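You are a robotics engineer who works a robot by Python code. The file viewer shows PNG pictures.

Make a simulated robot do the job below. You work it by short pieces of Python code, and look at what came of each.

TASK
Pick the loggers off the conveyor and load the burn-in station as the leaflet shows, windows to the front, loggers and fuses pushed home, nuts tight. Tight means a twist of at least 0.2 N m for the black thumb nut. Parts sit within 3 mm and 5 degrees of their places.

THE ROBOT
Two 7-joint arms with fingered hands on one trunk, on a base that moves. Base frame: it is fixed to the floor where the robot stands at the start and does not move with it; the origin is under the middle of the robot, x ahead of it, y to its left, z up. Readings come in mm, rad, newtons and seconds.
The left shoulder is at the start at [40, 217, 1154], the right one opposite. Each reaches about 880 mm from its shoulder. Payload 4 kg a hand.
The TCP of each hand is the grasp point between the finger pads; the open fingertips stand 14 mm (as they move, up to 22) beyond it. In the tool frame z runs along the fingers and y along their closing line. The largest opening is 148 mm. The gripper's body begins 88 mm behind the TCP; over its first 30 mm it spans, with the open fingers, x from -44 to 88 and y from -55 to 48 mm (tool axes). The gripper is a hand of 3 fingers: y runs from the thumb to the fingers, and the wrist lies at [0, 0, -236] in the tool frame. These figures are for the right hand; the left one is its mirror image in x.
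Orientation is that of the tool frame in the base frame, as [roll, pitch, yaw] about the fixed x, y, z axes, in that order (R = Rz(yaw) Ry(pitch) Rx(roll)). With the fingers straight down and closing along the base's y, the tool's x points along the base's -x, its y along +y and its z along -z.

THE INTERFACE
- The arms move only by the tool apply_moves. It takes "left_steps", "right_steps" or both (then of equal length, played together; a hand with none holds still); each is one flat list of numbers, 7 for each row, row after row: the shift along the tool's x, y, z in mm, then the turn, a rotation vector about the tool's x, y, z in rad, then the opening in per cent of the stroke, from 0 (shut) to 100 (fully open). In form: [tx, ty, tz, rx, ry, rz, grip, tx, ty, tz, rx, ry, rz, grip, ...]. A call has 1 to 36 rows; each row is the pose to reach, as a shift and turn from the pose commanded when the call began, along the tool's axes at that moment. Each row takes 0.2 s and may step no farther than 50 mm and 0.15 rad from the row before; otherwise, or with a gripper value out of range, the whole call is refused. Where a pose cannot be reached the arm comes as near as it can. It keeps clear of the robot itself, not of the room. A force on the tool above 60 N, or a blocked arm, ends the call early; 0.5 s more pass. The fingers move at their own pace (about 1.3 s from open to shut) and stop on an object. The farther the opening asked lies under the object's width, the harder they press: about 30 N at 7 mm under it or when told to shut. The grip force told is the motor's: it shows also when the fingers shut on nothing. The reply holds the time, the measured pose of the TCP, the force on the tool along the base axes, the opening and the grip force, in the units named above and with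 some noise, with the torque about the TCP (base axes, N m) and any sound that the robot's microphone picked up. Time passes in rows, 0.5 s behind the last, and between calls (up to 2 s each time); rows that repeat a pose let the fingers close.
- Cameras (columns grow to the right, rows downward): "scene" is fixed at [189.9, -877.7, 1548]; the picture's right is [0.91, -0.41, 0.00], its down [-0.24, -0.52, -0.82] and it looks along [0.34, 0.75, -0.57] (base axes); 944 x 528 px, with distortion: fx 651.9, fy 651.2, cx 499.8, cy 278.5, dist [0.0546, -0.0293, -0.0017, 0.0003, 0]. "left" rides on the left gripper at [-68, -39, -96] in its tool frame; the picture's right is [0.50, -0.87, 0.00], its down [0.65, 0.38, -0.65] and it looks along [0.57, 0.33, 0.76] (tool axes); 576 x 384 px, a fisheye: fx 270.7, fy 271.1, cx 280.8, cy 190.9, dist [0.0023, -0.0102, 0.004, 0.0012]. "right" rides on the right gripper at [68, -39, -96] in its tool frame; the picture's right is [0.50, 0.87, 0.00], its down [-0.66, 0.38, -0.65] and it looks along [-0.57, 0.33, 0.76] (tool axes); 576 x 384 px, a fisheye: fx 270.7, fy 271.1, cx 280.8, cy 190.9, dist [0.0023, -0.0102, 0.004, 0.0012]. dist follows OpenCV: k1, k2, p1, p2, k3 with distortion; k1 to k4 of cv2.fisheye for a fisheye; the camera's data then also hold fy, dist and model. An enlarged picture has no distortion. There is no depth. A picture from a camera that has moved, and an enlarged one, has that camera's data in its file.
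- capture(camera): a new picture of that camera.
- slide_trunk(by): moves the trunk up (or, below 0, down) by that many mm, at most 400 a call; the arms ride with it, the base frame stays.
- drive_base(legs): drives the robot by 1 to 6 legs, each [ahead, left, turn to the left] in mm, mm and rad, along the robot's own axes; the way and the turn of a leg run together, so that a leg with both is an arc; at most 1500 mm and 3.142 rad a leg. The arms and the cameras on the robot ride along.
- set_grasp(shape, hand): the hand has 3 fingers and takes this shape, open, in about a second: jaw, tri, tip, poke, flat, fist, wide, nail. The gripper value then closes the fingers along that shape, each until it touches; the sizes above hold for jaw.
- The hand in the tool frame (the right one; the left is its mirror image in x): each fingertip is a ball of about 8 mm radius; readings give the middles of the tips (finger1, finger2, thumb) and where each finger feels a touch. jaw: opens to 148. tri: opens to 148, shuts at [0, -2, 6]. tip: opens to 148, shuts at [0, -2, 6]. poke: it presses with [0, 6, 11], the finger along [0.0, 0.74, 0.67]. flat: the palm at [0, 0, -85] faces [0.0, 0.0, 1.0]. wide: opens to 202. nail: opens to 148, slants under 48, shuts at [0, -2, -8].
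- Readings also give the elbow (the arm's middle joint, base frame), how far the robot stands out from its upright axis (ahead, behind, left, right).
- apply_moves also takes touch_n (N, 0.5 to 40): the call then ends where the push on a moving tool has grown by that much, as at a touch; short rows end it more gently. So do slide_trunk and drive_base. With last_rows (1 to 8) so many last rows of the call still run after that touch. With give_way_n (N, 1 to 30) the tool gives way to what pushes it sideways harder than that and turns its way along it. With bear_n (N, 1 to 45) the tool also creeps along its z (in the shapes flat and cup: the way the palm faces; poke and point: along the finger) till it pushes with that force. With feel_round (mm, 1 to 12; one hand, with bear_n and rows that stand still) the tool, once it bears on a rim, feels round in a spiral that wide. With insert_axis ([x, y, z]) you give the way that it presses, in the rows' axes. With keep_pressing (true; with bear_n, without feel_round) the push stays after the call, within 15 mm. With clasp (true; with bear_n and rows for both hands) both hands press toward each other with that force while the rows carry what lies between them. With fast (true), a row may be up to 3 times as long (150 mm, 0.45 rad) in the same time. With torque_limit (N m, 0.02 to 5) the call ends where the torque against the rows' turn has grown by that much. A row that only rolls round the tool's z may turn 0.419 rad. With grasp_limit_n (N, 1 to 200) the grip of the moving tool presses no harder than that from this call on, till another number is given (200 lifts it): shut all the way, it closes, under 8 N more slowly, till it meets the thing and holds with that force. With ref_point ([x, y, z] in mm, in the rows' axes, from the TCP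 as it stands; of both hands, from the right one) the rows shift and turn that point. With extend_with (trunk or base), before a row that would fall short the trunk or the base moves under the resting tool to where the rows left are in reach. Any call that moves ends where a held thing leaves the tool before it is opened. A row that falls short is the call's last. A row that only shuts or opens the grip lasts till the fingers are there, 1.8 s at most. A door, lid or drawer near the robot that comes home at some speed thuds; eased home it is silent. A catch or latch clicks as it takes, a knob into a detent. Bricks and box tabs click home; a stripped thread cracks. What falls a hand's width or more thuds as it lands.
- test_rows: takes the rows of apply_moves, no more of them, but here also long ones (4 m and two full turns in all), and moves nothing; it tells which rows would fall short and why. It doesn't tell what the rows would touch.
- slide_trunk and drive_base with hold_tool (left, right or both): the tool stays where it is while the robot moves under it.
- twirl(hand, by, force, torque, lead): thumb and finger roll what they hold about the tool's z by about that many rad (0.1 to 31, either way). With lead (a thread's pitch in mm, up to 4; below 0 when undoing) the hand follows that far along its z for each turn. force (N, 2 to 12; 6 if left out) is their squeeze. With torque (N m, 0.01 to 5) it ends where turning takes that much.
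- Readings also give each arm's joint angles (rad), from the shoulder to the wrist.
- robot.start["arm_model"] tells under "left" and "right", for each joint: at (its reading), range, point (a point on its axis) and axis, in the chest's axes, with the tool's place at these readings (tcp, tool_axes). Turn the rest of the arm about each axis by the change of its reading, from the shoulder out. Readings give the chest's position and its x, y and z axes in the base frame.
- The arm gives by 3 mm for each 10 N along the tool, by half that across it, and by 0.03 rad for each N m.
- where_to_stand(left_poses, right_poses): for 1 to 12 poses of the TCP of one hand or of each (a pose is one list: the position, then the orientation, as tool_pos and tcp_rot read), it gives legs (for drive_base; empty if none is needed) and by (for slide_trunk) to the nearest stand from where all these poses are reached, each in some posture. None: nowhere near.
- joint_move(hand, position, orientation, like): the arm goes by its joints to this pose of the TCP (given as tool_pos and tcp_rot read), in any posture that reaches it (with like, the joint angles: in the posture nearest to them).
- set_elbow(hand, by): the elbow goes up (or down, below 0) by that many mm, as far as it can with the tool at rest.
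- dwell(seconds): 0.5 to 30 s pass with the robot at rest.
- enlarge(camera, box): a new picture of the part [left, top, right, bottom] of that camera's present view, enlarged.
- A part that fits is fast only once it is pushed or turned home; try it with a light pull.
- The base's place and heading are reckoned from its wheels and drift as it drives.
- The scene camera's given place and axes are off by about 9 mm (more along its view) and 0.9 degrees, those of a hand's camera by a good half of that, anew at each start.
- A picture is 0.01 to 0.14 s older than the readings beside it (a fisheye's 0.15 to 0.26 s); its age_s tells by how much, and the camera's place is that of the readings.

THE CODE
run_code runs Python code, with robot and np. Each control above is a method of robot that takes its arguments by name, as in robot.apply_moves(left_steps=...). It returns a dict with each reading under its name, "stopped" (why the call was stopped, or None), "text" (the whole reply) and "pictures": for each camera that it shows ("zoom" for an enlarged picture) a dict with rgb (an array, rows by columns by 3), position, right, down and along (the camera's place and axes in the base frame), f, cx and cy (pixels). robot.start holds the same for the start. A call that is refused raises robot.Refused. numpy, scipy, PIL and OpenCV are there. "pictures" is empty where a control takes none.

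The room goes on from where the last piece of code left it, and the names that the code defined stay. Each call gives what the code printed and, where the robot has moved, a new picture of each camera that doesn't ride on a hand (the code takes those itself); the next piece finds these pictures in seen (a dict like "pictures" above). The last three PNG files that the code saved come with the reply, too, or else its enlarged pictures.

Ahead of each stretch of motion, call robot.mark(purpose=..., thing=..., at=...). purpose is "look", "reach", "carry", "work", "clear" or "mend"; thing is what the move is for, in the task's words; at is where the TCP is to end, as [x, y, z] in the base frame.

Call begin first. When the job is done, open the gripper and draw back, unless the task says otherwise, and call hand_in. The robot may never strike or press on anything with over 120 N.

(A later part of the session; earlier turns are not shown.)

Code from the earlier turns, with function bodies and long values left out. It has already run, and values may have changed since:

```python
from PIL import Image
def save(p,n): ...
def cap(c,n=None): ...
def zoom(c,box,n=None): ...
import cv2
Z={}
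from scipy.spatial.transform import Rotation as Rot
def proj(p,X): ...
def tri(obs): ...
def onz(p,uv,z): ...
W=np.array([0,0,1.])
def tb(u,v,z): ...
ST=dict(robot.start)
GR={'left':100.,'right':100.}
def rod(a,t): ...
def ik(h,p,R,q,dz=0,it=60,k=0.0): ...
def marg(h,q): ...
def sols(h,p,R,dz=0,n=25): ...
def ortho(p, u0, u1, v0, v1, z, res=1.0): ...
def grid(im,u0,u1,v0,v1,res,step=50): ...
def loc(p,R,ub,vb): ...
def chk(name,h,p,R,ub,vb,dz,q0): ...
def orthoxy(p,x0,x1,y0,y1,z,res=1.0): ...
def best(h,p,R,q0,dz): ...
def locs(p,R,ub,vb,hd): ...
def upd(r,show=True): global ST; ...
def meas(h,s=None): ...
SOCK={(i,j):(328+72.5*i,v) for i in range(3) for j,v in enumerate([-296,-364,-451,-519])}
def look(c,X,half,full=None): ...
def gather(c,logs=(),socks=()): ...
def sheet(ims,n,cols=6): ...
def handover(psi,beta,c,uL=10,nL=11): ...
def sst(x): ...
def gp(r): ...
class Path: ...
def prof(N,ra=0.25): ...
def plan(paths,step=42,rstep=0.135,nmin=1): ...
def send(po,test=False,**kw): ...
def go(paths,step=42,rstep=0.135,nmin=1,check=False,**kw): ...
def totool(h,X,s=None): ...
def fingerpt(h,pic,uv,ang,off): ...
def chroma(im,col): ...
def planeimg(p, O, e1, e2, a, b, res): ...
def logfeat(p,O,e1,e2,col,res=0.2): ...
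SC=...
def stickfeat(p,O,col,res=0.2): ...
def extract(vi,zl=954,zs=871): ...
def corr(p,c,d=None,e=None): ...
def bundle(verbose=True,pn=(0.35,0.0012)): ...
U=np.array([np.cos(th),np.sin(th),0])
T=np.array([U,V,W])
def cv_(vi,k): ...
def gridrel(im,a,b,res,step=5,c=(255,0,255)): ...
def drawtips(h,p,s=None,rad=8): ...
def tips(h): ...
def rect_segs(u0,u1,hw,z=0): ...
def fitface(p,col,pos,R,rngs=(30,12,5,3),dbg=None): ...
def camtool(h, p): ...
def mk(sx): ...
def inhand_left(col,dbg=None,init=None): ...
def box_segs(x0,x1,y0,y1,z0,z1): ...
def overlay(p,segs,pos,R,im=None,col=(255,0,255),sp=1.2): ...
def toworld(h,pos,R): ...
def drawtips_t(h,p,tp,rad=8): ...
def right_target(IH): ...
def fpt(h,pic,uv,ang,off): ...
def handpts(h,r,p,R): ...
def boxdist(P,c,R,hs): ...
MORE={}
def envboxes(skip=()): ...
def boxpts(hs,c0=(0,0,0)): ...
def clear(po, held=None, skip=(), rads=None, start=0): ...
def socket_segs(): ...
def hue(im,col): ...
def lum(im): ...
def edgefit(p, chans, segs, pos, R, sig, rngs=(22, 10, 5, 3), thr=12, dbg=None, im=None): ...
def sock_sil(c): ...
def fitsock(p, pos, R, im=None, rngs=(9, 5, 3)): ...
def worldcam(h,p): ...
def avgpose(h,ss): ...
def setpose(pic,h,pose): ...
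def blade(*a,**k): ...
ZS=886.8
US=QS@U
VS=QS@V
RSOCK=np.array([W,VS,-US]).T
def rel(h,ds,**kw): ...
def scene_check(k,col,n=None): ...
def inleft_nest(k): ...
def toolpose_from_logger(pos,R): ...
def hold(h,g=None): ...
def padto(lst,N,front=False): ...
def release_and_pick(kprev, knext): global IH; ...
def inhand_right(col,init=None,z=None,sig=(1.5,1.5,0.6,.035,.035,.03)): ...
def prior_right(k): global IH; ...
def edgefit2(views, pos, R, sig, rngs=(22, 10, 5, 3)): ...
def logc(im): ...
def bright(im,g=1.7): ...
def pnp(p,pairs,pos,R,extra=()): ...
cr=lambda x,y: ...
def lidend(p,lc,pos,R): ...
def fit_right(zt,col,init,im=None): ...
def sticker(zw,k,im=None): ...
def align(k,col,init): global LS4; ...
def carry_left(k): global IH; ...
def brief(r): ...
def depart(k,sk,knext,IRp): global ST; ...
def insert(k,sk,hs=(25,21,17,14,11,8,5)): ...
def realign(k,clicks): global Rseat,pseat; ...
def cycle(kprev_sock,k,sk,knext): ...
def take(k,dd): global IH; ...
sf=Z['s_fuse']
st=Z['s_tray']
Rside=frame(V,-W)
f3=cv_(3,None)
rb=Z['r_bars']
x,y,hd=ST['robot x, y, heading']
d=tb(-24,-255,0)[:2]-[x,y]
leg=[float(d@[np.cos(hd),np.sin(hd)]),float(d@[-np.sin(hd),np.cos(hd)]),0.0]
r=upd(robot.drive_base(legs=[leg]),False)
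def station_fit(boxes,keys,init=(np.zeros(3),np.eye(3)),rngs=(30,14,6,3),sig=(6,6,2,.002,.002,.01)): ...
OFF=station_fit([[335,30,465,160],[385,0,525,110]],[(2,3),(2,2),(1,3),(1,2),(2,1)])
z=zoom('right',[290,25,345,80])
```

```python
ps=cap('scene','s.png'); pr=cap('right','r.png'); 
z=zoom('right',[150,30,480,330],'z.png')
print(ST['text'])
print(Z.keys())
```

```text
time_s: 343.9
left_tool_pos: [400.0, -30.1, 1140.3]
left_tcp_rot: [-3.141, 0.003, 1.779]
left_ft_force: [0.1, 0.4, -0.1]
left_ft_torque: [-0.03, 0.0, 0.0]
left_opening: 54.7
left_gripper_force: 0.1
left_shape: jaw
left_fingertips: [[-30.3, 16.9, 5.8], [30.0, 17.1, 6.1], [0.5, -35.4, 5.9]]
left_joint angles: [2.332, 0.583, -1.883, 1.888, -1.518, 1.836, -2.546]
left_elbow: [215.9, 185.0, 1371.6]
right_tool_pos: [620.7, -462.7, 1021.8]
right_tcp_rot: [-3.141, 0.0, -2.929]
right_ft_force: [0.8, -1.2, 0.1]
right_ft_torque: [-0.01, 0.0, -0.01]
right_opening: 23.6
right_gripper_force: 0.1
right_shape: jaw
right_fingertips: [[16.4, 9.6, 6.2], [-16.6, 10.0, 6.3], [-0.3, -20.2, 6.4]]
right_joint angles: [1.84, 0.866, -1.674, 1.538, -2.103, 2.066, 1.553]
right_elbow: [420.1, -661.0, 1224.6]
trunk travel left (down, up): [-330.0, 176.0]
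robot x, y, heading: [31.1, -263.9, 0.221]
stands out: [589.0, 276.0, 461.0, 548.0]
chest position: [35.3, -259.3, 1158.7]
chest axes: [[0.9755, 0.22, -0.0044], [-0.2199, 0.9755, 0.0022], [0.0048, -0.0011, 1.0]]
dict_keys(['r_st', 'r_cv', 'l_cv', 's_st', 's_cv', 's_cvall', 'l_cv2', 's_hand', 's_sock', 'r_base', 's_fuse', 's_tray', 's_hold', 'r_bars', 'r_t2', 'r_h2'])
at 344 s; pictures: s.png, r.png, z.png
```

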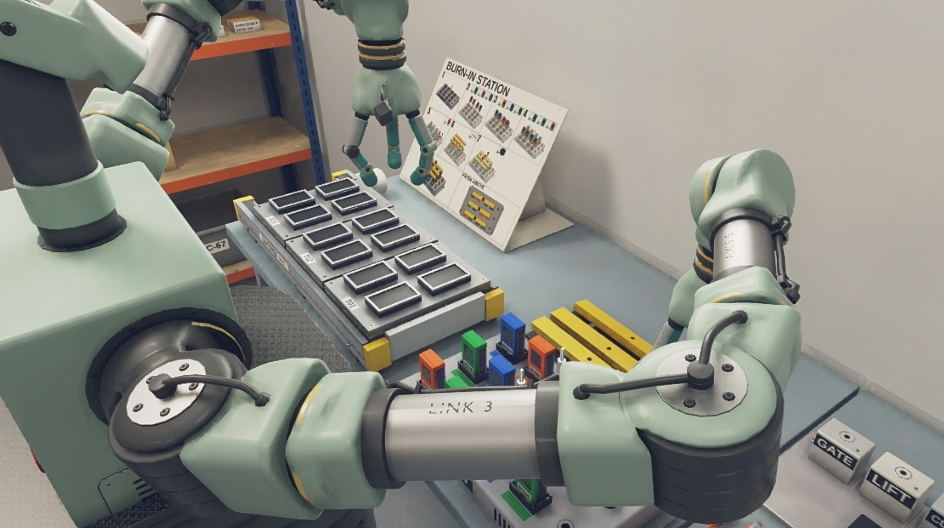

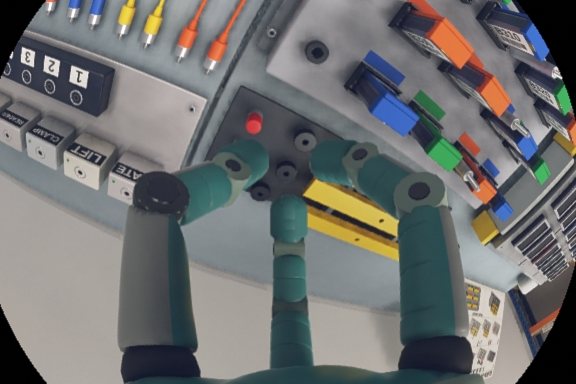

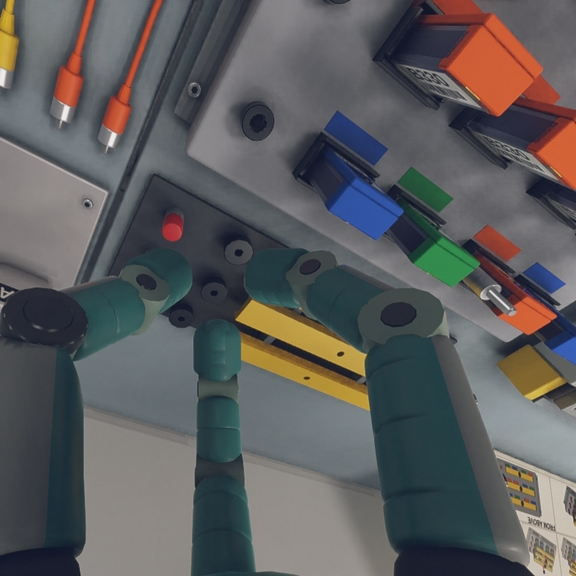

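```python
zf=zoom('right',[225,95,285,155],'z1.png'); zh=zoom('right',[287,22,347,82],'z2.png')
save(Z['s_fuse'],'z3.png')
zfw=worldcam('right',zf); zhw=worldcam('right',zh); print(T@zfw['position'],zf['f'])
```

```text
[ 442.09 -624.   1120.89] 2148.7
at 344 s; pictures: z1.png, z2.png, z3.png
```

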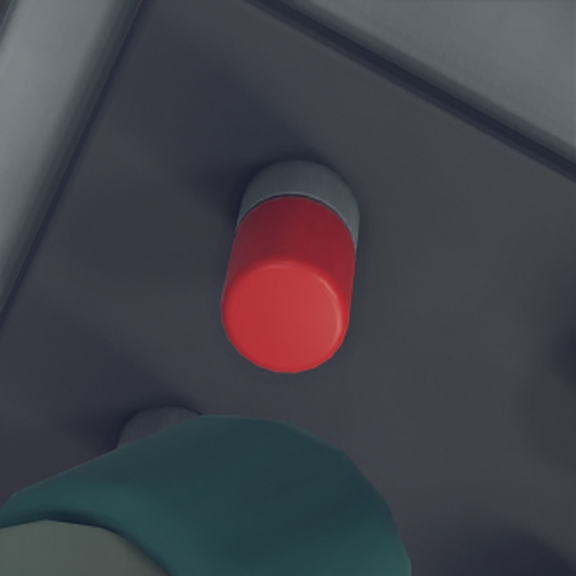

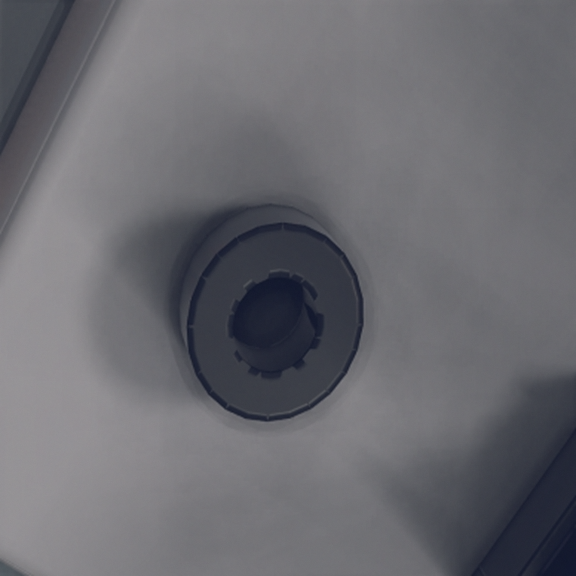

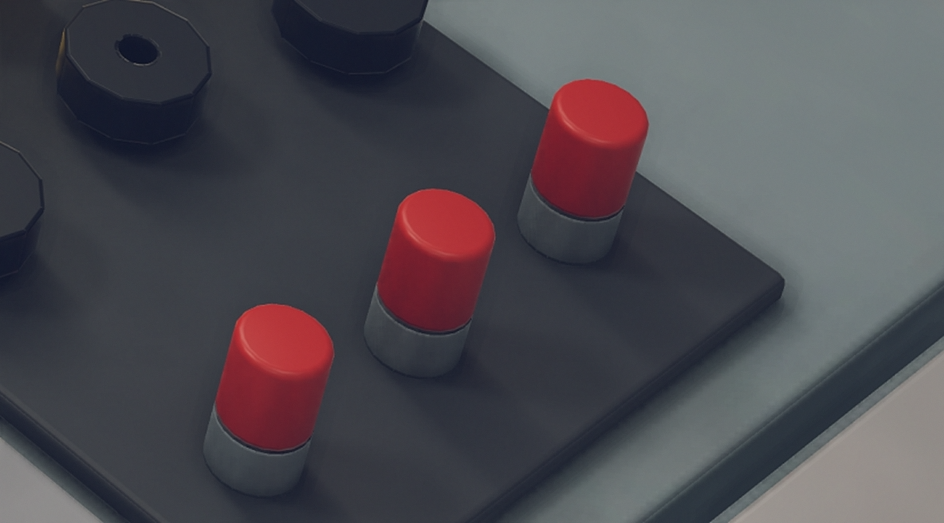

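```python
from scipy.optimize import least_squares
from scipy.ndimage import map_coordinates, gaussian_filter
print(zf['cx'],zf['cy'],zh['cx'],zh['cy'])
for z in (878,880,882): 
    a=[T@onz(zfw,uv,z) for uv in[(221,315),(350,314),(286,261),(286,373)]]; print(z,np.mean(a,0),np.linalg.norm(a[0]-a[1]),np.linalg.norm(a[2]-a[3]))
a=[T@onz(zhw,uv,899.5) for uv in[(187,326),(364,317),(283,223),(268,421)]]; print(np.mean(a,0),np.linalg.norm(a[0]-a[1]),np.linalg.norm(a[2]-a[3]))
a=[T@onz(zhw,uv,899.5) for uv in[(233,325),(317,321),(279,277),(272,372)]]; print(np.mean(a,0),np.linalg.norm(a[0]-a[1]),np.linalg.norm(a[2]-a[3]))
```

```text
504.7 833.7 -1.1 1358.4
878 [ 563.07 -584.12  878.  ] 15.922427321871998 15.161198275489397
880 [ 562.08 -584.44  880.  ] 15.791319609347575 15.036358639870599
882 [ 561.08 -584.77  882.  ] 15.660211896823153 14.911519004251804
[ 465.55 -575.16  899.5 ] 18.858931273205425 18.83382523773215
[ 465.62 -575.12  899.5 ] 8.955674746698946 9.044232485920766
at 344 s; pictures: none, as the robot has not moved
```

```python
def revpts(cam,pos,R,feats,x=None):
    # features of a body of revolution (axis R[:,2], origin pos): ('arc',r,z,a0,a1,ch,pol) angles in deg from the side facing the camera; ('side',r,z0,z1,sgn,ch,pol)
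    c=R.T@(cam-pos); a0=np.arctan2(c[1],c[0]); d=np.hypot(c[0],c[1]); S=[];Dn=[];E=[];Id=[]
    for j,f in enumerate(feats):
        if f[0]=='arc':
            n=max(6,int(abs(f[4]-f[3])/360*2*np.pi*f[1]/0.7)); an=a0+np.radians(np.linspace(f[3],f[4],n))
            for a in an: e=np.array([np.cos(a),np.sin(a),0]); S.append(e*f[1]+[0,0,f[2]]); Dn.append(e); E.append([-e[1],e[0],0]); Id.append(j)
        else:
            a=a0+f[4]*np.arccos(min(1,f[1]/d)); e=np.array([np.cos(a),np.sin(a),0])
            for z in np.linspace(f[2],f[3],max(6,int(abs(f[3]-f[2])/0.8))): S.append(e*f[1]+[0,0,z]); Dn.append(e); E.append([0,0,1]); Id.append(j)
    return np.array(S),np.array(Dn),np.array(E,float),np.array(Id)
def revfit(views,pos,R,sig,rngs=(24,10,5,3),rsig=1e-3):
    # views: (picture, channels, features, image); pol=+1: channel higher inside, -1: higher outside, 0: either. Also fits a radius offset
    x=np.zeros(7); pos=np.array(pos,float); sig=np.array(list(sig)+[rsig],float)
    def RR(x): return Rot.from_rotvec(x[3:6]).as_matrix()@R
    def PX(p,x,S,Dn): return proj(p,pos+x[:3]+(S+x[6]*Dn)@RR(x).T)
    for rg in rngs:
        M=[]; fs=max(1.0,rg/4)
        for p,chans,feats,im in views:
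            S,Dn,E,Id=revpts(p['position'],pos+x[:3],RR(x),feats)
            px=PX(p,x,S,Dn); tg=PX(p,x,S+0.1*E,Dn)-px; nn=np.c_[tg[:,1],-tg[:,0]]; nn/=np.linalg.norm(nn,axis=1)[:,None]; nn*=np.sign(((PX(p,x,S+0.3*Dn,Dn)-px)*nn).sum(1))[:,None]
            ds=np.arange(-rg-2,rg+2.01,0.5); Qq=px[:,None]+ds[None,:,None]*nn[:,None]; d2=ds[3:-3]; g=np.zeros((len(S),len(d2)))
            for j,f in enumerate(feats):
                m=Id==j; C=chans[f[5]]; co=[Qq[m][...,1],Qq[m][...,0]]
                if C.ndim==2: v=map_coordinates(C,co,order=1,mode='nearest'); gg=v[:,:-6]-v[:,6:]; g[m]=gg*f[6] if f[6] else np.abs(gg)
                else: v=np.stack([map_coordinates(C[...,i],co,order=1,mode='nearest') for i in range(3)],-1); g[m]=np.linalg.norm(v[:,6:]-v[:,:-6],axis=-1)
            k=np.argmax(g*(1-0.5*np.abs(d2)/rg),1); ii=np.arange(len(k)); ok=(g[ii,k]>6)&(k>0)&(k<len(d2)-1); k=np.clip(k,1,len(d2)-2); den=g[ii,k-1]-2*g[ii,k]+g[ii,k+1]
            M.append((p,S,Dn,Id,px+(d2[k]+0.25*np.clip((g[ii,k-1]-g[ii,k+1])/np.where(den<0,den,-1),-2,2))[:,None]*nn,nn,ok,im))
        def res(x):
            o=[x/sig]
            for p,S,Dn,Id,tgt,nn,ok,im in M:
                if ok.any(): e=((PX(p,x,S[ok],Dn[ok])-tgt[ok])*nn[ok]).sum(1)/fs; o.append(0.6*np.sign(e)*np.sqrt(np.log1p(e*e)))
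            return np.concatenate(o)
        x=least_squares(res,x,x_scale=[1,1,1,.02,.02,.02,1]).x
    qs=[]
    for p,S,Dn,Id,tgt,nn,ok,im in M:
        px=PX(p,x,S,Dn); e=((px-tgt)*nn).sum(1); inl=ok&(np.abs(e)<2)
        qs.append(' '.join('%d/%.1f'%(100*inl[Id==j].mean(),np.median(e[(Id==j)&ok]) if ((Id==j)&ok).any() else 9) for j in range(Id.max()+1)))
        if im is not None:
            for (a,b),i_ in zip(px,inl): cv2.circle(im,(int(round(a)),int(round(b))),1,(0,255,0) if i_ else (255,0,255),-1)
    return pos+x[:3],RR(x),x[6],qs
def capfeats(r=7.4,h=18): return [('arc',r-0.3,-0.3,110,250,0,1),('side',r,-1.5,-h+1,1,0,1),('side',r,-1.5,-h+1,-1,0,1),('arc',r-0.2,-h+0.2,-75,75,0,1)]
HOLD=[('arc',9.3,-0.3,100,260,0,-1),('arc',9.3,-0.3,-80,80,0,-1)]
for h in (16,17,18,19):
    im=bright(zf['rgb']); p,R,dr,q=revfit([(zfw,[hue(zf['rgb'],'o')],capfeats(7.4,h),im)],tb(561.6,-584.6,881),np.eye(3),(5,5,.01,1e-4,1e-4,1e-4),rsig=1); print(h,T@p,dr,q)
im2=bright(zh['rgb']); p,R,dr,q=revfit([(zhw,[lum(zh['rgb'])],HOLD,im2)],tb(465.5,-575.1,899.6),np.eye(3),(5,5,.01,1e-4,1e-4,1e-4),rngs=(8,4,3),rsig=1); print(T@p,dr,q)
sheet([im,im2],'z1.png',2)
print({k:(T@Z[k]['position']).round(1) for k in ('r_t2','r_h2','s_fuse','r_bars','s_hold')})
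save(Z['r_t2'],'z2.png')
```

```text
16 [ 561.6  -584.79  881.  ] 0.7367768912815303 ['100/-0.4 0/2.1 0/2.1 100/-0.9']
17 [ 561.78 -584.73  881.  ] 0.5828933812650874 ['100/-0.5 100/1.1 100/0.9 100/-0.5']
18 [ 561.97 -584.66  881.  ] 0.48628357891817703 ['100/-0.0 100/0.1 100/0.0 100/-0.1']
19 [ 562.16 -584.6   881.  ] 0.4259276221803964 ['100/0.7 100/-0.4 100/-0.4 100/1.0']
[ 465.72 -575.13  899.6 ] 0.1093132569198705 ['100/-0.1 100/-0.0']
{'r_t2': array([ 442.1, -624. , 1120.9]), 'r_h2': array([ 442.1, -624. , 1120.9]), 's_fuse': array([  -6.4, -890.2, 1544.7]), 'r_bars': array([ 428.4, -391.9, 1121.1]), 's_hold': array([  -6.4, -890.2, 1544.7])}
at 344 s; pictures: z1.png, z2.png
```

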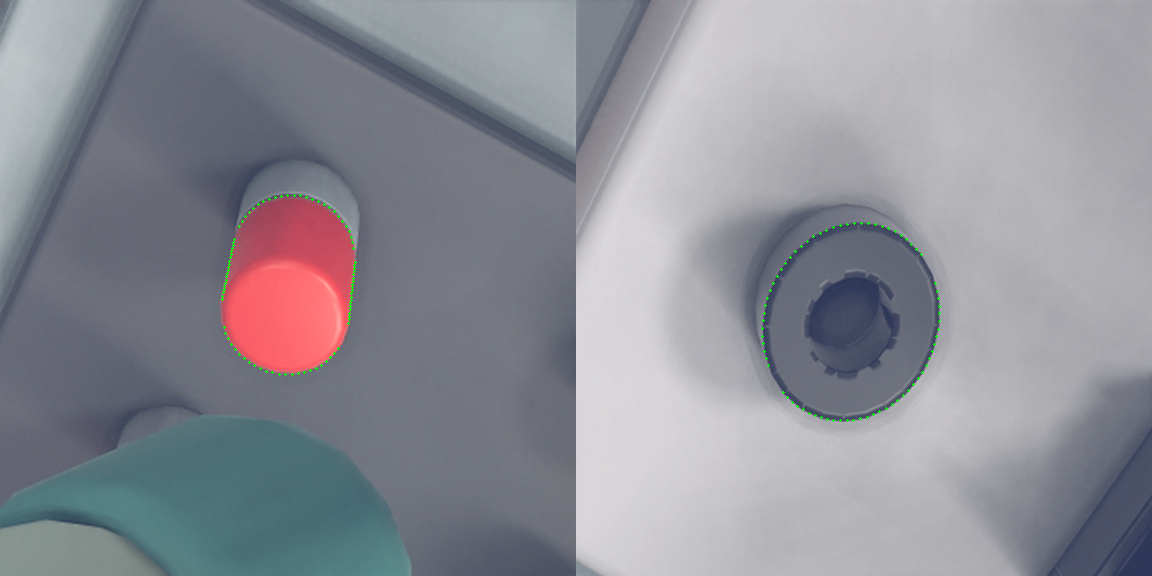

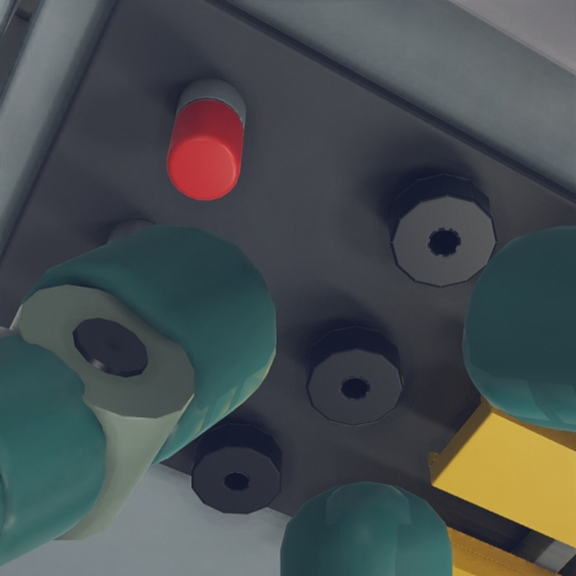

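```python
FUS={0:np.array([562.,-584.7]),1:np.array([604.,-584.5]),2:np.array([646.,-584.2])}
HOL={0:np.array([465.7,-575.1]),1:np.array([395.6,-575.7]),2:np.array([325.8,-576.0])}
for k,f in FUS.items(): MORE['fuse%d'%k]=(tb(f[0]-3.9,f[1]-1.1,866),(7.5,7.5,15))
print(MORE.keys())
RC=7.8
def look_fuse(guess,zsig=1.5,name='z1.png',hw=42):
    # cap pose from one enlarged picture
    full=worldcam('right',dict(FULL)); c=proj(full,guess-W*11)[0]
    z=zoom('right',[c[0]-hw,c[1]-hw,c[0]+hw,c[1]+hw]); zw=worldcam('right',z); im=bright(z['rgb'])
    p,R,dr,q=revfit([(zw,[hue(z['rgb'],'o')],capfeats(RC),im)],guess,np.eye(3),(5,5,zsig,1e-4,1e-4,1e-4),rngs=(40,20,8,3),rsig=0.1)
    Image.fromarray(im).save(name); print('fuse top',T@p,'dr %.2f'%dr,q); return p
FULL=pr
tgt=tb(*FUS[0],881)
P=Path('right',[tgt+W*75-U*6,tgt+W*35,tgt],Rside,gp(20))
po=plan([P],step=32); print([np.round(T@x[0]) for x in po['right']]); clear(po,skip=('column','chest')); print(send(po,test=True))
```

```text
dict_keys(['fuse0', 'fuse1', 'fuse2'])
[array([ 520., -582., 1010.]), array([ 537., -583.,  983.]), array([ 552., -584.,  955.]), array([ 560., -585.,  924.]), array([ 562., -585.,  894.]), array([ 562., -585.,  881.])]
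clearance [(-1.1, 'r:fuse0', 5), (0.9, 'r:fuse1', 5), (15.9, 'r:station', 5), (19.0, 'r:table', 5), (37.4, 'r:fuse2', 5)] rows 6
every row is in reach
at 344 s; pictures: scene
```

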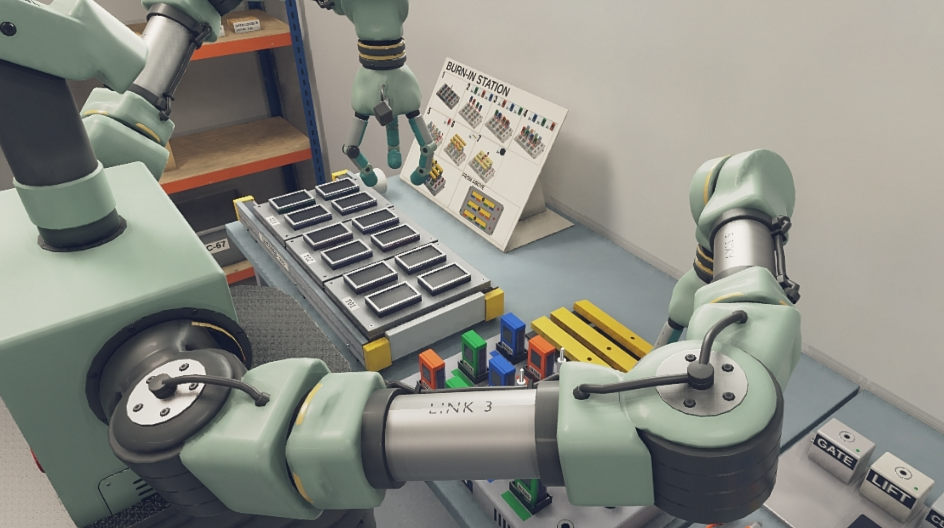

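```python
_envboxes0=envboxes
def envboxes(skip=()):
    B=_envboxes0(skip); o={}
    for k,(c,hs) in B.items():
        if k in MORE: o[k]=(c,hs)
        elif k in('column','chest'): o[k]=(c+tb(-24-0,-265+25-0,0)*1.0-tb(0,0,0),hs)
        else: o[k]=(c+OFF[0],hs)
    return o
for k,f in FUS.items(): MORE['fuse%d'%k]=(tb(f[0],f[1],866),(7,7,15))
tgt=tb(*FUS[0],903)
P=Path('right',[tgt+W*55-U*8,tgt+W*20,tgt],Rside,gp(20))
po=plan([P],step=32); c=clear(po)
assert c>3
robot.mark(purpose='reach',thing='fuse',at=[float(x) for x in tb(*FUS[0],881)])
r=send(po)
pf=look_fuse(tb(*FUS[0],881),3); cap('right','r.png');
```

```text
clearance [(11.3, 'r:fuse0', 5), (16.0, 'r:fuse1', 5), (22.2, 'r:station', 5), (40.9, 'r:table', 5), (41.1, 'r:L23', 5)] rows 6
t=346.1 stopped=None
 L [ 385.9 -109.7 1140.1] F=[0.6 0.3 0.2] open=54.7 gf=0.1 margin=0.46
 R [ 563.8 -584.9  901.4] F=[-0.   0.9 -0.6] open=23.6 gf=0.0 margin=0.74
fuse top [ 563.33 -583.13  878.98] dr 0.01 ['100/-0.0 100/0.0 100/0.0 96/-0.0']
at 346 s; pictures: scene, z1.png, r.png
```

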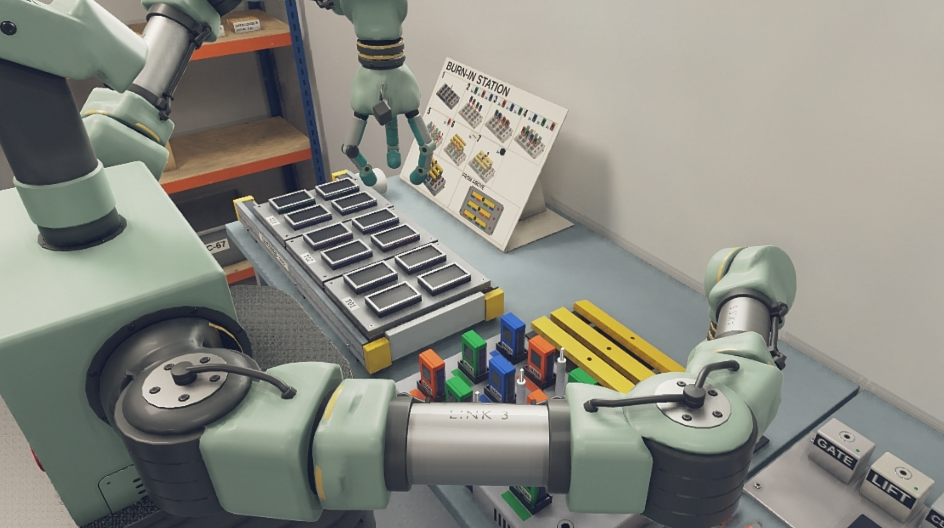

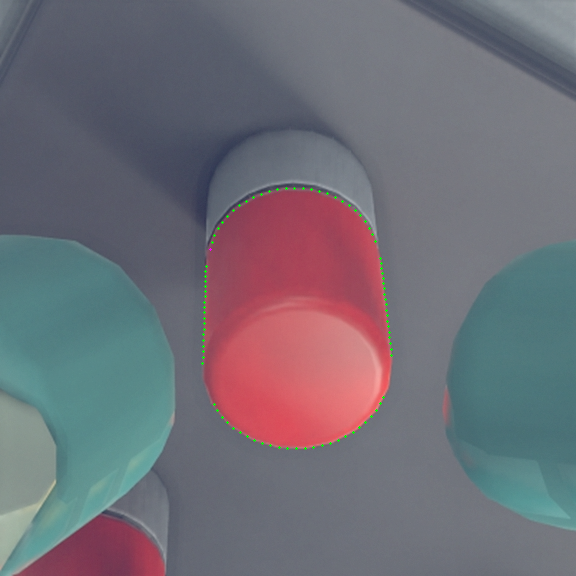

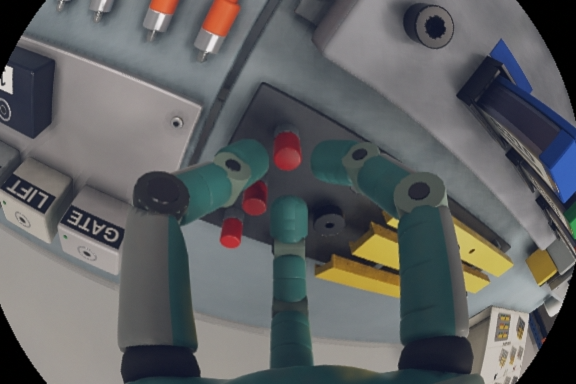

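```python
p0,R0=meas('right'); g=GR['right']
tgt=pf+tb(-0.1,-0.3,-0.3)
po={'right':[(p0+(tgt-p0)*[1,1,0.55],Rside,g),(tgt,Rside,g),(tgt,Rside,0),(tgt,Rside,0),(tgt,Rside,0)]}
r=send(po,grasp_limit_n=20); tips('right')
z=zoom('right',[230,100,346,216],'z1.png')
```

```text
t=348.0 stopped=None
 L [ 386.  -109.9 1140.1] F=[-0.1 -0.7  1.1] open=54.7 gf=0.1 margin=0.46
 R [ 560.2 -583.2  879.9] F=[ 0.6 -0.6 -0.2] open=10.0 gf=13.3 margin=0.73
  >> left_mean force: [0.15, -0.11, 0.01]
  >> right_mean force: [0.51, -0.51, 0.39]
right tips [[9.9, 6.8, 5.0], [-12.4, 7.6, 6.4], [-1.1, -11.9, 5.6]] {'right_touch': [[6.0, 3.7, 4.9], [-8.7, 4.7, 6.2], [-1.7, -7.3, 5.9]]}
at 348 s; pictures: scene, z1.png
```

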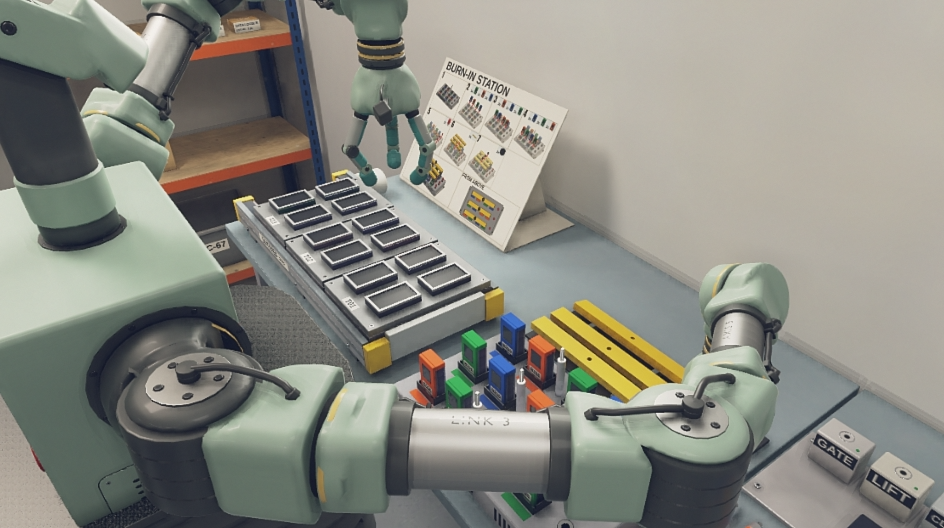

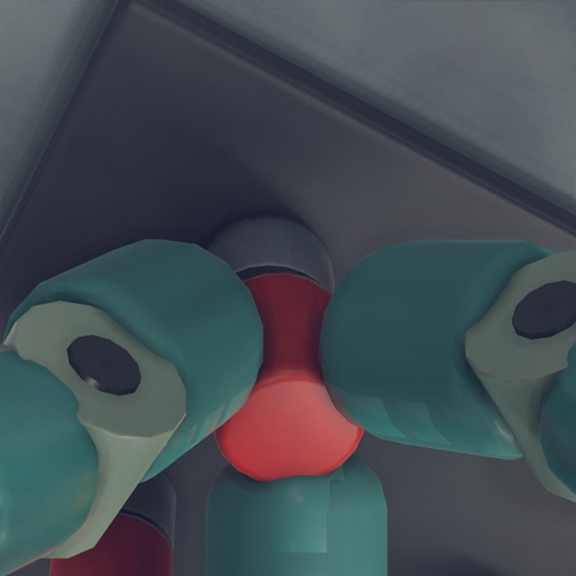

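```python
def tipcentre(h='right'):
    t=np.array(ST[h+'_fingertips'],float)[:,:2]; A=2*(t[1:]-t[0]); b=(t[1:]**2).sum(1)-(t[0]**2).sum(); c=np.linalg.solve(A,b); return c,np.linalg.norm(t[0]-c)
def carry_fuse(kf,kh,zh=937):
    p0,R0=meas('right'); c,rr=tipcentre(); print('tip centre',c,rr)
    tgt=tb(*HOL[kh],zh)-Rside@np.r_[c,0]
    d=(tgt-p0)*[1,1,0]; e=d/np.linalg.norm(d)
    pts=[p0+W*22,p0+W*48+e*8,p0+W*66+e*40]+([tgt+W*11-e*30] if np.linalg.norm(d)>90 else [])+[tgt]
    po=plan([Path('right',pts,Rside,0)],step=36)
    print([tuple(np.round(T@x[0])) for x in po['right']])
    MORE.pop('fuse%d'%kf,None)
    cl=clear(po,held=('right',np.r_[c,1],np.eye(3),(8,8,15),(0,0,14)),start=2)
    return po,cl,tgt
po,cl,tgt=carry_fuse(0,0)
assert cl>4
robot.mark(purpose='carry',thing='fuse',at=[float(x) for x in tgt-W*20])
r=send(po); tips('right')
z=zoom('right',[240,110,336,206],'z1.png')
```

```text
tip centre [-1.48  0.91] 12.811854194504805
[(np.float64(559.0), np.float64(-583.0), np.float64(898.0)), (np.float64(546.0), np.float64(-582.0), np.float64(930.0)), (np.float64(514.0), np.float64(-580.0), np.float64(946.0)), (np.float64(479.0), np.float64(-577.0), np.float64(942.0)), (np.float64(464.0), np.float64(-576.0), np.float64(937.0))]
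clearance [(19.5, 'held:station', 4), (22.6, 'r:L23', 4), (29.9, 'r:L13', 4), (31.7, 'held:sock23', 4), (35.3, 'r:sock23', 4)] rows 5
t=349.6 stopped=None
 L [ 386.1 -109.9 1140. ] F=[0.5 0.9 0.1] open=54.7 gf=0.1 margin=0.45
 R [ 465.3 -577.2  937. ] F=[-0.   0.3  0.2] open=9.4 gf=14.0 margin=0.71
right tips [[9.9, 6.8, 5.0], [-12.4, 7.6, 6.4], [-1.1, -11.9, 5.6]] {'right_touch': [[5.4, 3.5, 4.3], [-7.9, 5.7, 5.5], [-1.6, -7.6, 6.1]]}
at 350 s; pictures: scene, z1.png
```

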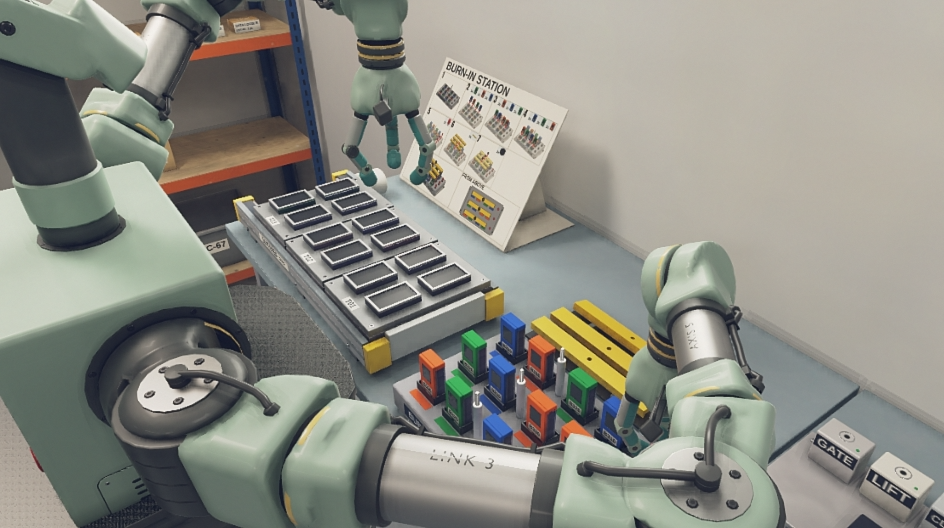

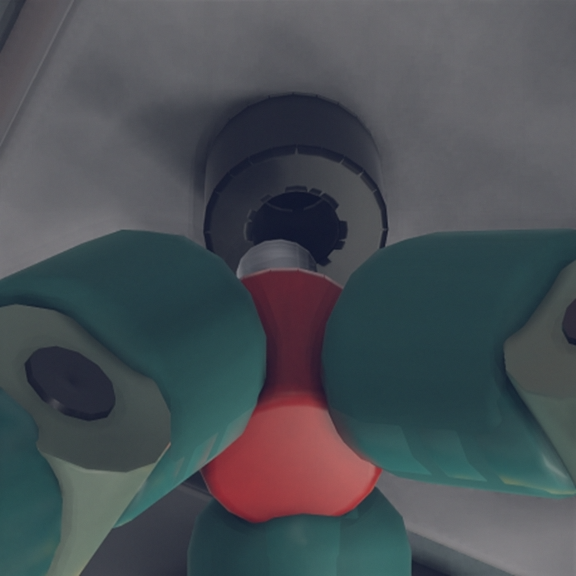

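```python
za=zoom('right',[256,112,320,176]); zb=zoom('right',[256,144,320,208])
sheet([bright(za['rgb'],2.2),bright(zb['rgb'])],'z2.png',2)
zaw=worldcam('right',za); zbw=worldcam('right',zb); p0,R0=meas('right')
im=bright(za['rgb'],2.2)
HF=[('arc',9.4,-0.3,-95,95,0,0),('side',9.4,-1,-11,1,0,-1),('side',9.4,-1,-11,-1,0,-1),('arc',9.4,-12.5,-70,70,0,-1)]
ph,Rh,dr,q=revfit([(zaw,[lum(za['rgb'])],HF,im)],tb(*HOL[0],899.6),np.eye(3),(4,4,1.5,1e-4,1e-4,1e-4),rngs=(20,8,4,3),rsig=0.05); print(T@ph,dr,q)
Image.fromarray(im).save('z1.png')
```

```text
[ 466.22 -573.22  898.26] -0.03865690883278369 ['68/0.3 0/2.7 16/-0.7 31/-1.2']
at 350 s; pictures: z2.png, z1.png
```

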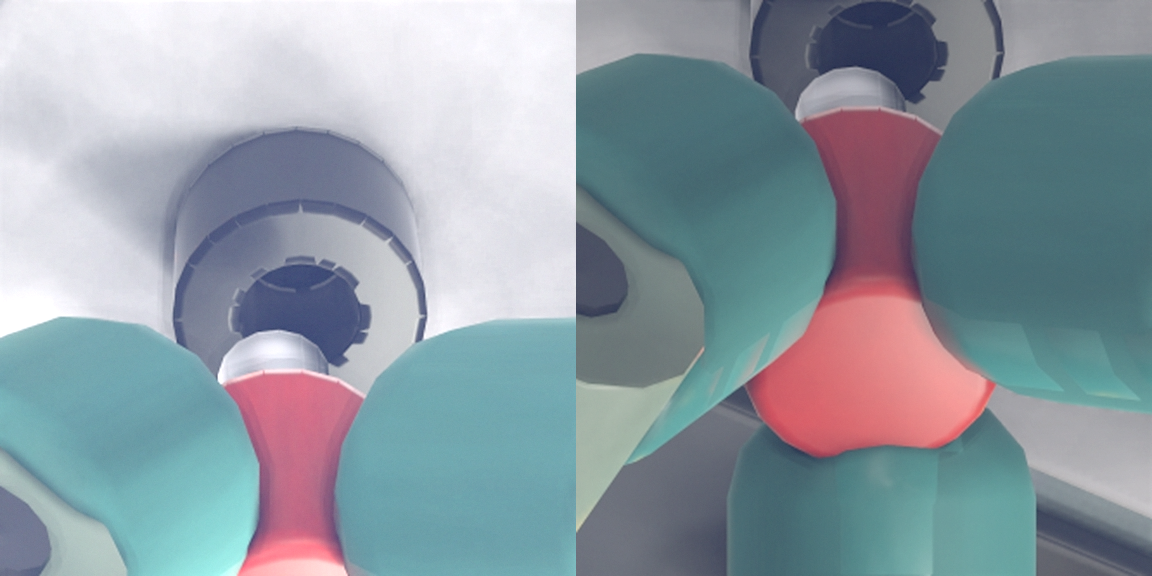

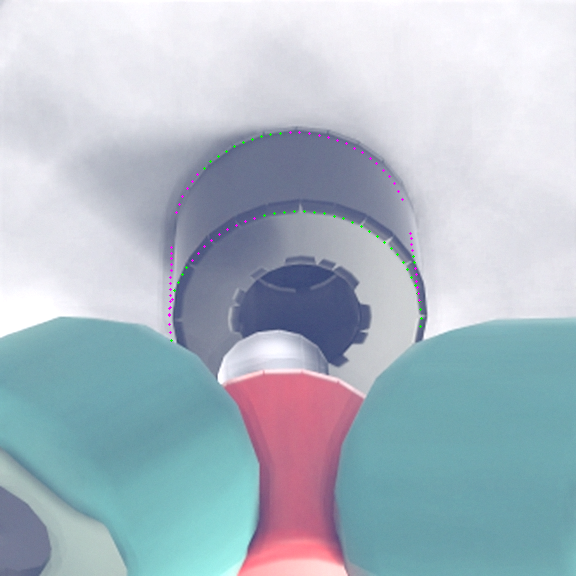

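```python
def fit_holder(za,guess,zs=1.0,im=None):
    zaw=worldcam('right',za)
    HF=[('arc',9.5,-0.6,-100,100,0,-1),('arc',8.9,0,-70,70,0,1),('arc',9.5,-12.7,-60,60,0,-1)]
    ph,Rh,dr,q=revfit([(zaw,[lum(za['rgb'])*1.5],[HF[0],HF[2]],None)],guess,np.eye(3),(4,4,.5,1e-4,1e-4,1e-4),rngs=(30,14,8))
    ph,Rh,dr,q=revfit([(zaw,[lum(za['rgb'])*1.5],HF,im)],ph,np.eye(3),(4,4,zs,1e-4,1e-4,1e-4),rngs=(8,4,3),rsig=0.03); print('holder',T@ph,'%.2f'%dr,q); return ph
im=bright(za['rgb'],2.2); ph=fit_holder(za,tb(466,-573.2,899),2,im)
def fit_held(zb,L=10,im=None,rp=3.9,usepin=True,zs=2):
    zt=camtool('right',zb); c,rr=tipcentre(); Rf=np.diag([1.,-1,-1]); o=7.0   # origin on the axis at the fingertips' height, o under the top
    F=[('arc',7.4,o-0.3,95,140,0,1),('arc',7.4,o-0.3,-140,-95,0,1),('arc',7.6,o-17.8,-32,32,0,1)]
    if usepin: F+=[('arc',rp,o-18-L,-85,85,1,1)]
    ch=[hue(zb['rgb'],'o'),lum(zb['rgb'])]
    p,R,dr,q=revfit([(zt,ch,F,im)],np.r_[c,6.5],Rf,(.4,.4,zs,.08,.08,1e-4),rngs=(40,20,10,5,3),rsig=0.03)
    ax=-R[:,2]; tip=p+ax*(18+L-o); print('L',L,'held',p,'axis',np.degrees(ax[:2]),'pin tip',tip,q); return p,ax,tip
ims=[im]
for L,up in((10,False),(9,True),(10,True),(11,True),(12,True)):
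    im=bright(zb['rgb']); fit_held(zb,L,im,usepin=up); ims.append(im)
sheet(ims[:4],'z1.png',2)
```

```text
holder [ 466.17 -572.83  896.9 ] 0.00 ['100/-0.5 96/0.4 42/2.0']
L 10 held [-0.81  1.89  8.31] axis [-2.9  -1.76] pin tip [-1.88  1.24 29.28] ['87/0.4 0/9.0 75/-0.1']
L 9 held [-0.98  1.38  7.34] axis [ 5.33 -1.02] pin tip [ 0.88  1.02 27.25] ['0/9.0 12/-0.6 66/-0.2 93/0.1']
L 10 held [-1.29  1.16  7.96] axis [3.34 1.3 ] pin tip [-0.07  1.64 28.92] ['0/9.0 12/0.5 50/0.2 87/-0.1']
L 11 held [-1.    1.33  7.82] axis [0.99 1.61] pin tip [-0.62  1.94 29.81] ['0/9.0 12/-0.3 66/-0.2 87/-0.0']
L 12 held [-1.02  1.32  8.53] axis [-1.38  3.01] pin tip [-1.58  2.53 31.5 ] ['0/9.0 0/9.0 75/-0.2 81/-0.0']
at 350 s; pictures: z1.png
```

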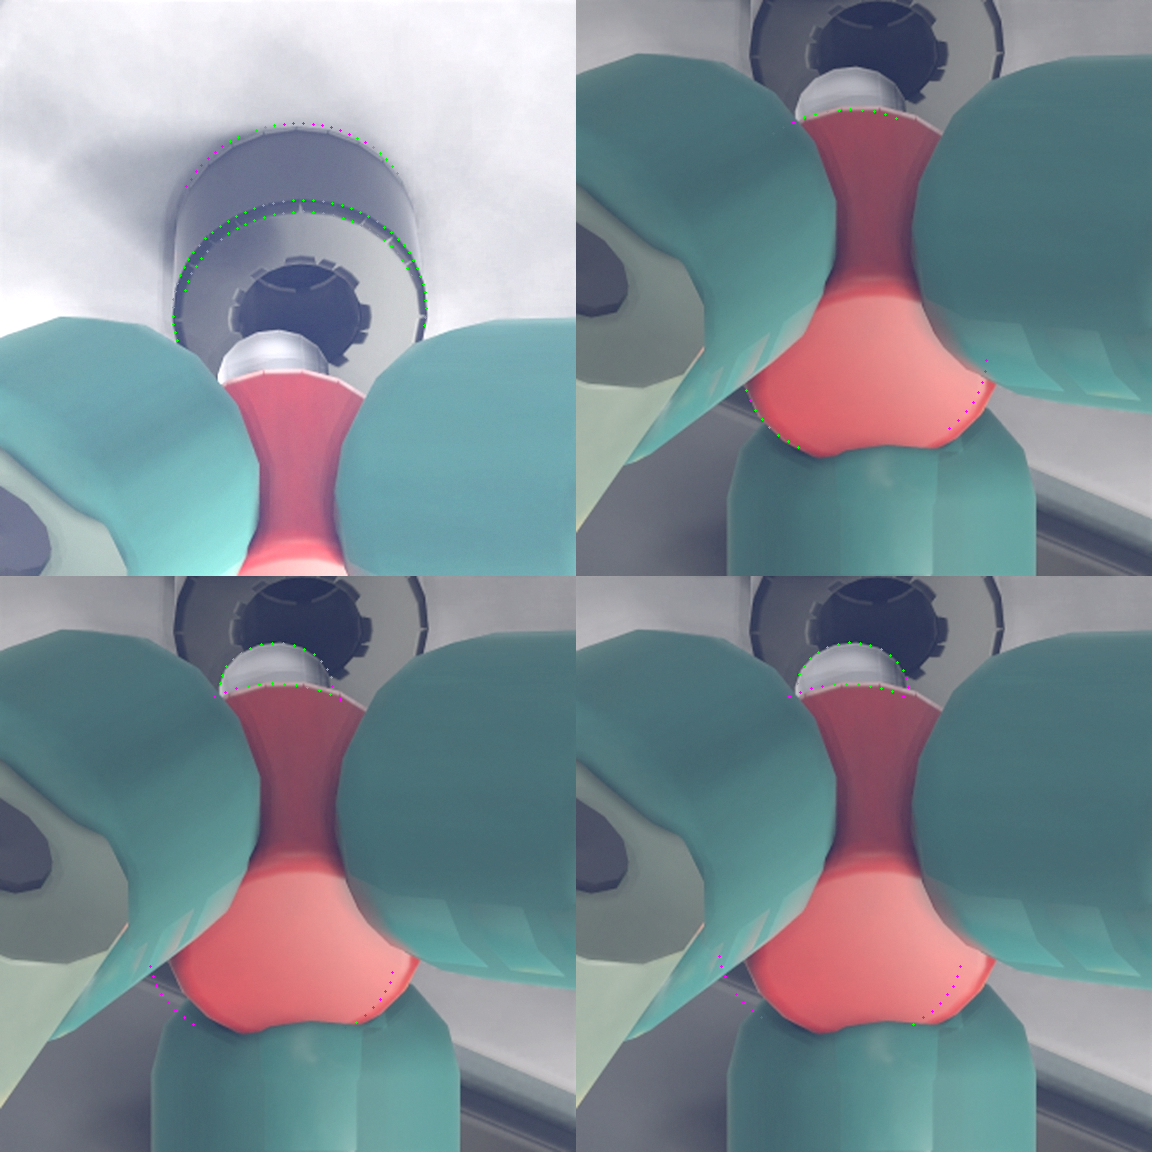

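```python
def fit_holder(za,guess,zs=1.0,im=None):
    zaw=worldcam('right',za)
    HF=[('arc',9.43,-0.5,-100,100,0,-1),('arc',8.83,0,-70,70,0,1),('arc',9.43,-12.0,-60,60,0,-1)]
    ph,Rh,dr,q=revfit([(zaw,[lum(za['rgb'])*1.5],[HF[0],HF[2]],None)],guess,np.eye(3),(4,4,.5,1e-4,1e-4,1e-4),rngs=(30,14,8))
    ph,Rh,dr,q=revfit([(zaw,[lum(za['rgb'])*1.5],HF,im)],ph,np.eye(3),(4,4,zs,1e-4,1e-4,1e-4),rngs=(8,4,3),rsig=0.02); print('holder',T@ph,'%.2f'%dr,q); return ph
im=bright(za['rgb'],2.2); ph=fit_holder(za,tb(466,-573.2,899),2,im)
def red(im):
    f=gaussian_filter(im.astype(np.float32),(1,1,0)); return np.clip((f[...,0]-f[...,1])/(f[...,0]+10),-0.1,0.25)*300
def fit_held(zb,L=10,im=None,rp=3.9,usepin=True,zs=2,rt=7.65,init=None):
    zt=camtool('right',zb); c,rr=tipcentre(); Rf=np.diag([1.,-1,-1]); o=7.0
    F=[('arc',rt,o-0.5,100,138,0,1),('arc',rt,o-0.5,-138,-100,0,1),('arc',7.55,o-17.8,-28,28,0,1)]
    if usepin: F+=[('arc',rp,o-18-L,-85,85,1,1)]
    ch=[red(zb['rgb']),lum(zb['rgb'])]
    p,R,dr,q=revfit([(zt,ch,F,im)],np.r_[c,6.5],Rf,(.5,.5,zs,.1,.1,1e-4),rngs=(40,40,30,20,10,5,3),rsig=0.06)
    ax=-R[:,2]; tip=p+ax*(18+L-o); print('L',L,'held',p,'axis',np.degrees(ax[:2]),'pin tip',tip,'%.2f'%dr,q); return p,ax,tip
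ims=[im]
for L,up in((10,False),(9,True),(10,True),(11,True),(12,True)):
    im=bright(zb['rgb']); fit_held(zb,L,im,usepin=up); ims.append(im)
sheet(ims[:4],'z1.png',2)
```

```text
holder [ 465.67 -573.15  897.82] 0.00 ['100/-0.7 96/0.5 57/0.6']
L 10 held [-0.76  1.84  8.65] axis [-1.11  1.9 ] pin tip [-1.16  2.53 29.63] -0.01 ['42/0.7 14/-0.0 90/0.0']
L 9 held [-0.39  2.31  7.71] axis [ 2.83 -3.55] pin tip [ 0.6   1.08 27.64] -0.01 ['100/-0.0 100/-0.3 90/-0.2 93/0.1']
L 10 held [-0.17  2.16  7.42] axis [ 0.74 -2.09] pin tip [ 0.1   1.39 28.4 ] 0.02 ['100/0.0 85/-0.4 90/-0.5 93/0.1']
L 11 held [-0.59  1.96  8.33] axis [-0.97  0.3 ] pin tip [-0.96  2.07 30.33] 0.02 ['57/0.2 14/-0.0 90/-0.1 93/-0.1']
L 12 held [-0.61  1.73  8.49] axis [-2.47  1.96] pin tip [-1.6   2.51 31.46] 0.04 ['42/0.1 14/-0.1 90/-0.1 93/-0.3']
at 350 s; pictures: z1.png
```

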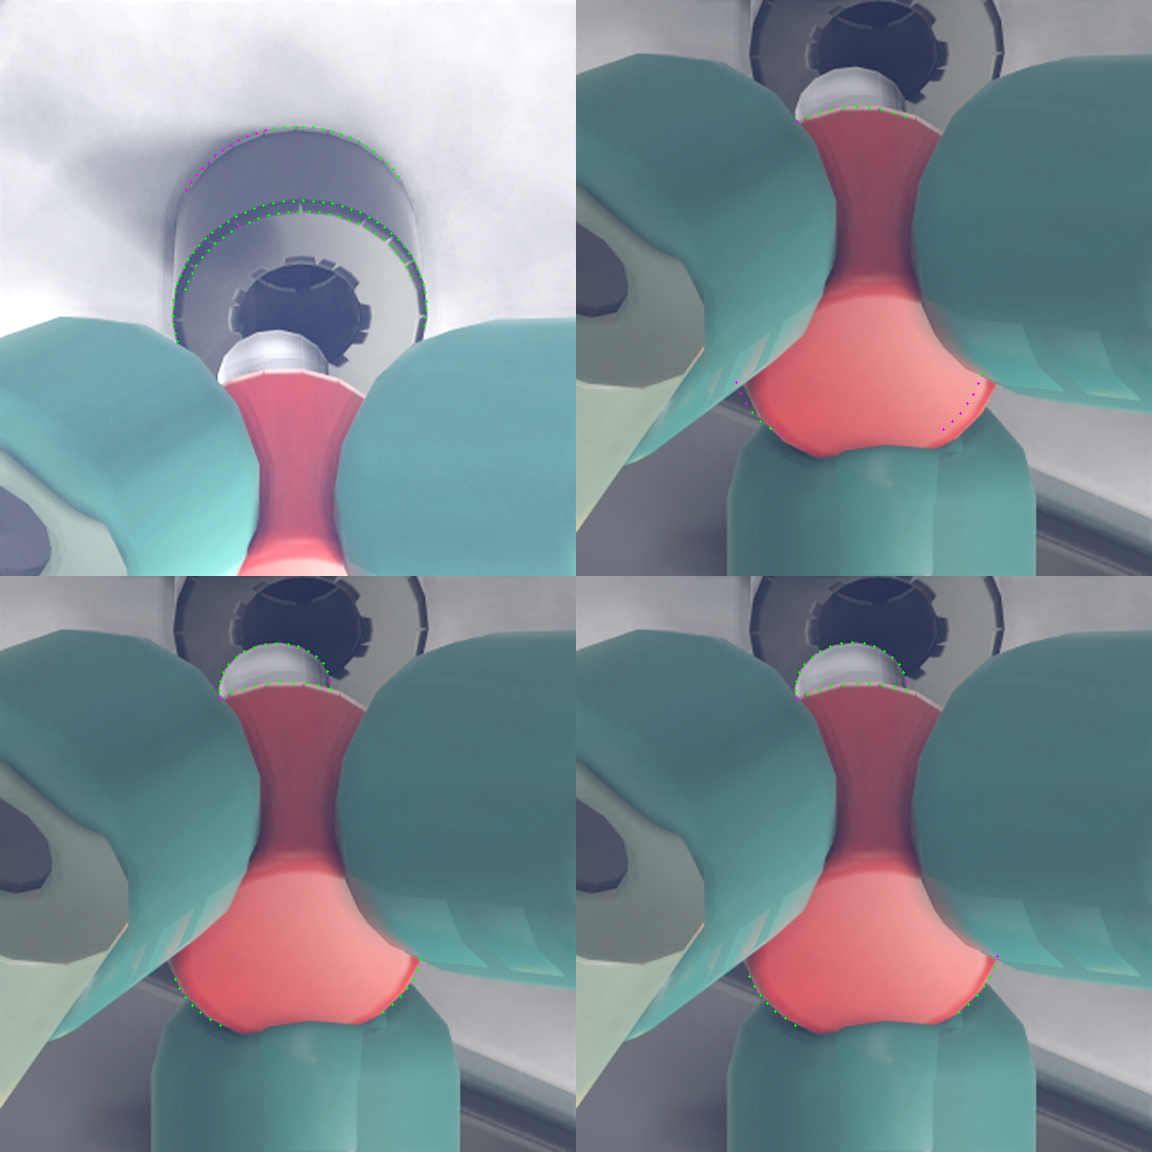

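```python
def align_rot(ax_world,R0,frac=1.0):
    w=np.cross(ax_world,-W); a=np.arcsin(np.linalg.norm(w)); return (rod(w/np.linalg.norm(w),a*frac) if a>1e-6 else np.eye(3))@R0
pc,ax,tipT=fit_held(zb,10)
def fuse_down(ph,ax,tipT,depths=(-5,-2.5,0,2.5,5,7.5,10,11.5),touch=3):
    p0,R0=meas('right'); R1=align_rot(R0@ax,R0); print('tip now',T@(p0+R0@tipT-ph),'turn',np.degrees(Rot.from_matrix(R1@R0.T).magnitude()))
    po={'right':[(ph-W*d-R1@tipT,R1,0) for d in depths]}
    r=send(po,touch_n=touch); p,R=meas('right'); print('tip rel. hole',T@(p+R@tipT-ph)); return r
robot.mark(purpose='work',thing='fuse',at=[float(x) for x in ph+W*18])
ph=ph+ (tb(465.5,-573.3,898.2)-ph)
r=fuse_down(ph,ax,tipT); tips('right')
z=zoom('right',[240,110,336,206],'z1.png')
```

```text
L 10 held [-0.17  2.16  7.42] axis [ 0.74 -2.09] pin tip [ 0.1   1.39 28.4 ] 0.02 ['100/0.0 85/-0.4 90/-0.5 93/0.1']
tip now [-0.31 -2.6  10.4 ] turn 2.306390572803768
t=351.0 stopped=stopped in row 5 (right hand): the force on the tool changed by as much as was asked; the commanded pose now lies on the row's line, as far along as the tool got
 L [ 385.8 -110.  1140.1] F=[ 0.8 -0.5 -0.4] open=54.7 gf=0.1 margin=0.45
 R [ 464.6 -576.4  928.6] F=[-0.3 -0.5  0.5] open=9.5 gf=13.5 margin=0.71
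tip rel. hole [-0.58 -0.59  2.08]
right tips [[9.9, 6.8, 5.0], [-12.4, 7.6, 6.4], [-1.1, -11.9, 5.6]] {'right_touch': [[4.8, 5.0, 4.5], [-7.4, 5.2, 5.7], [-1.3, -7.2, 5.6]]}
at 351 s; pictures: scene, z1.png
```

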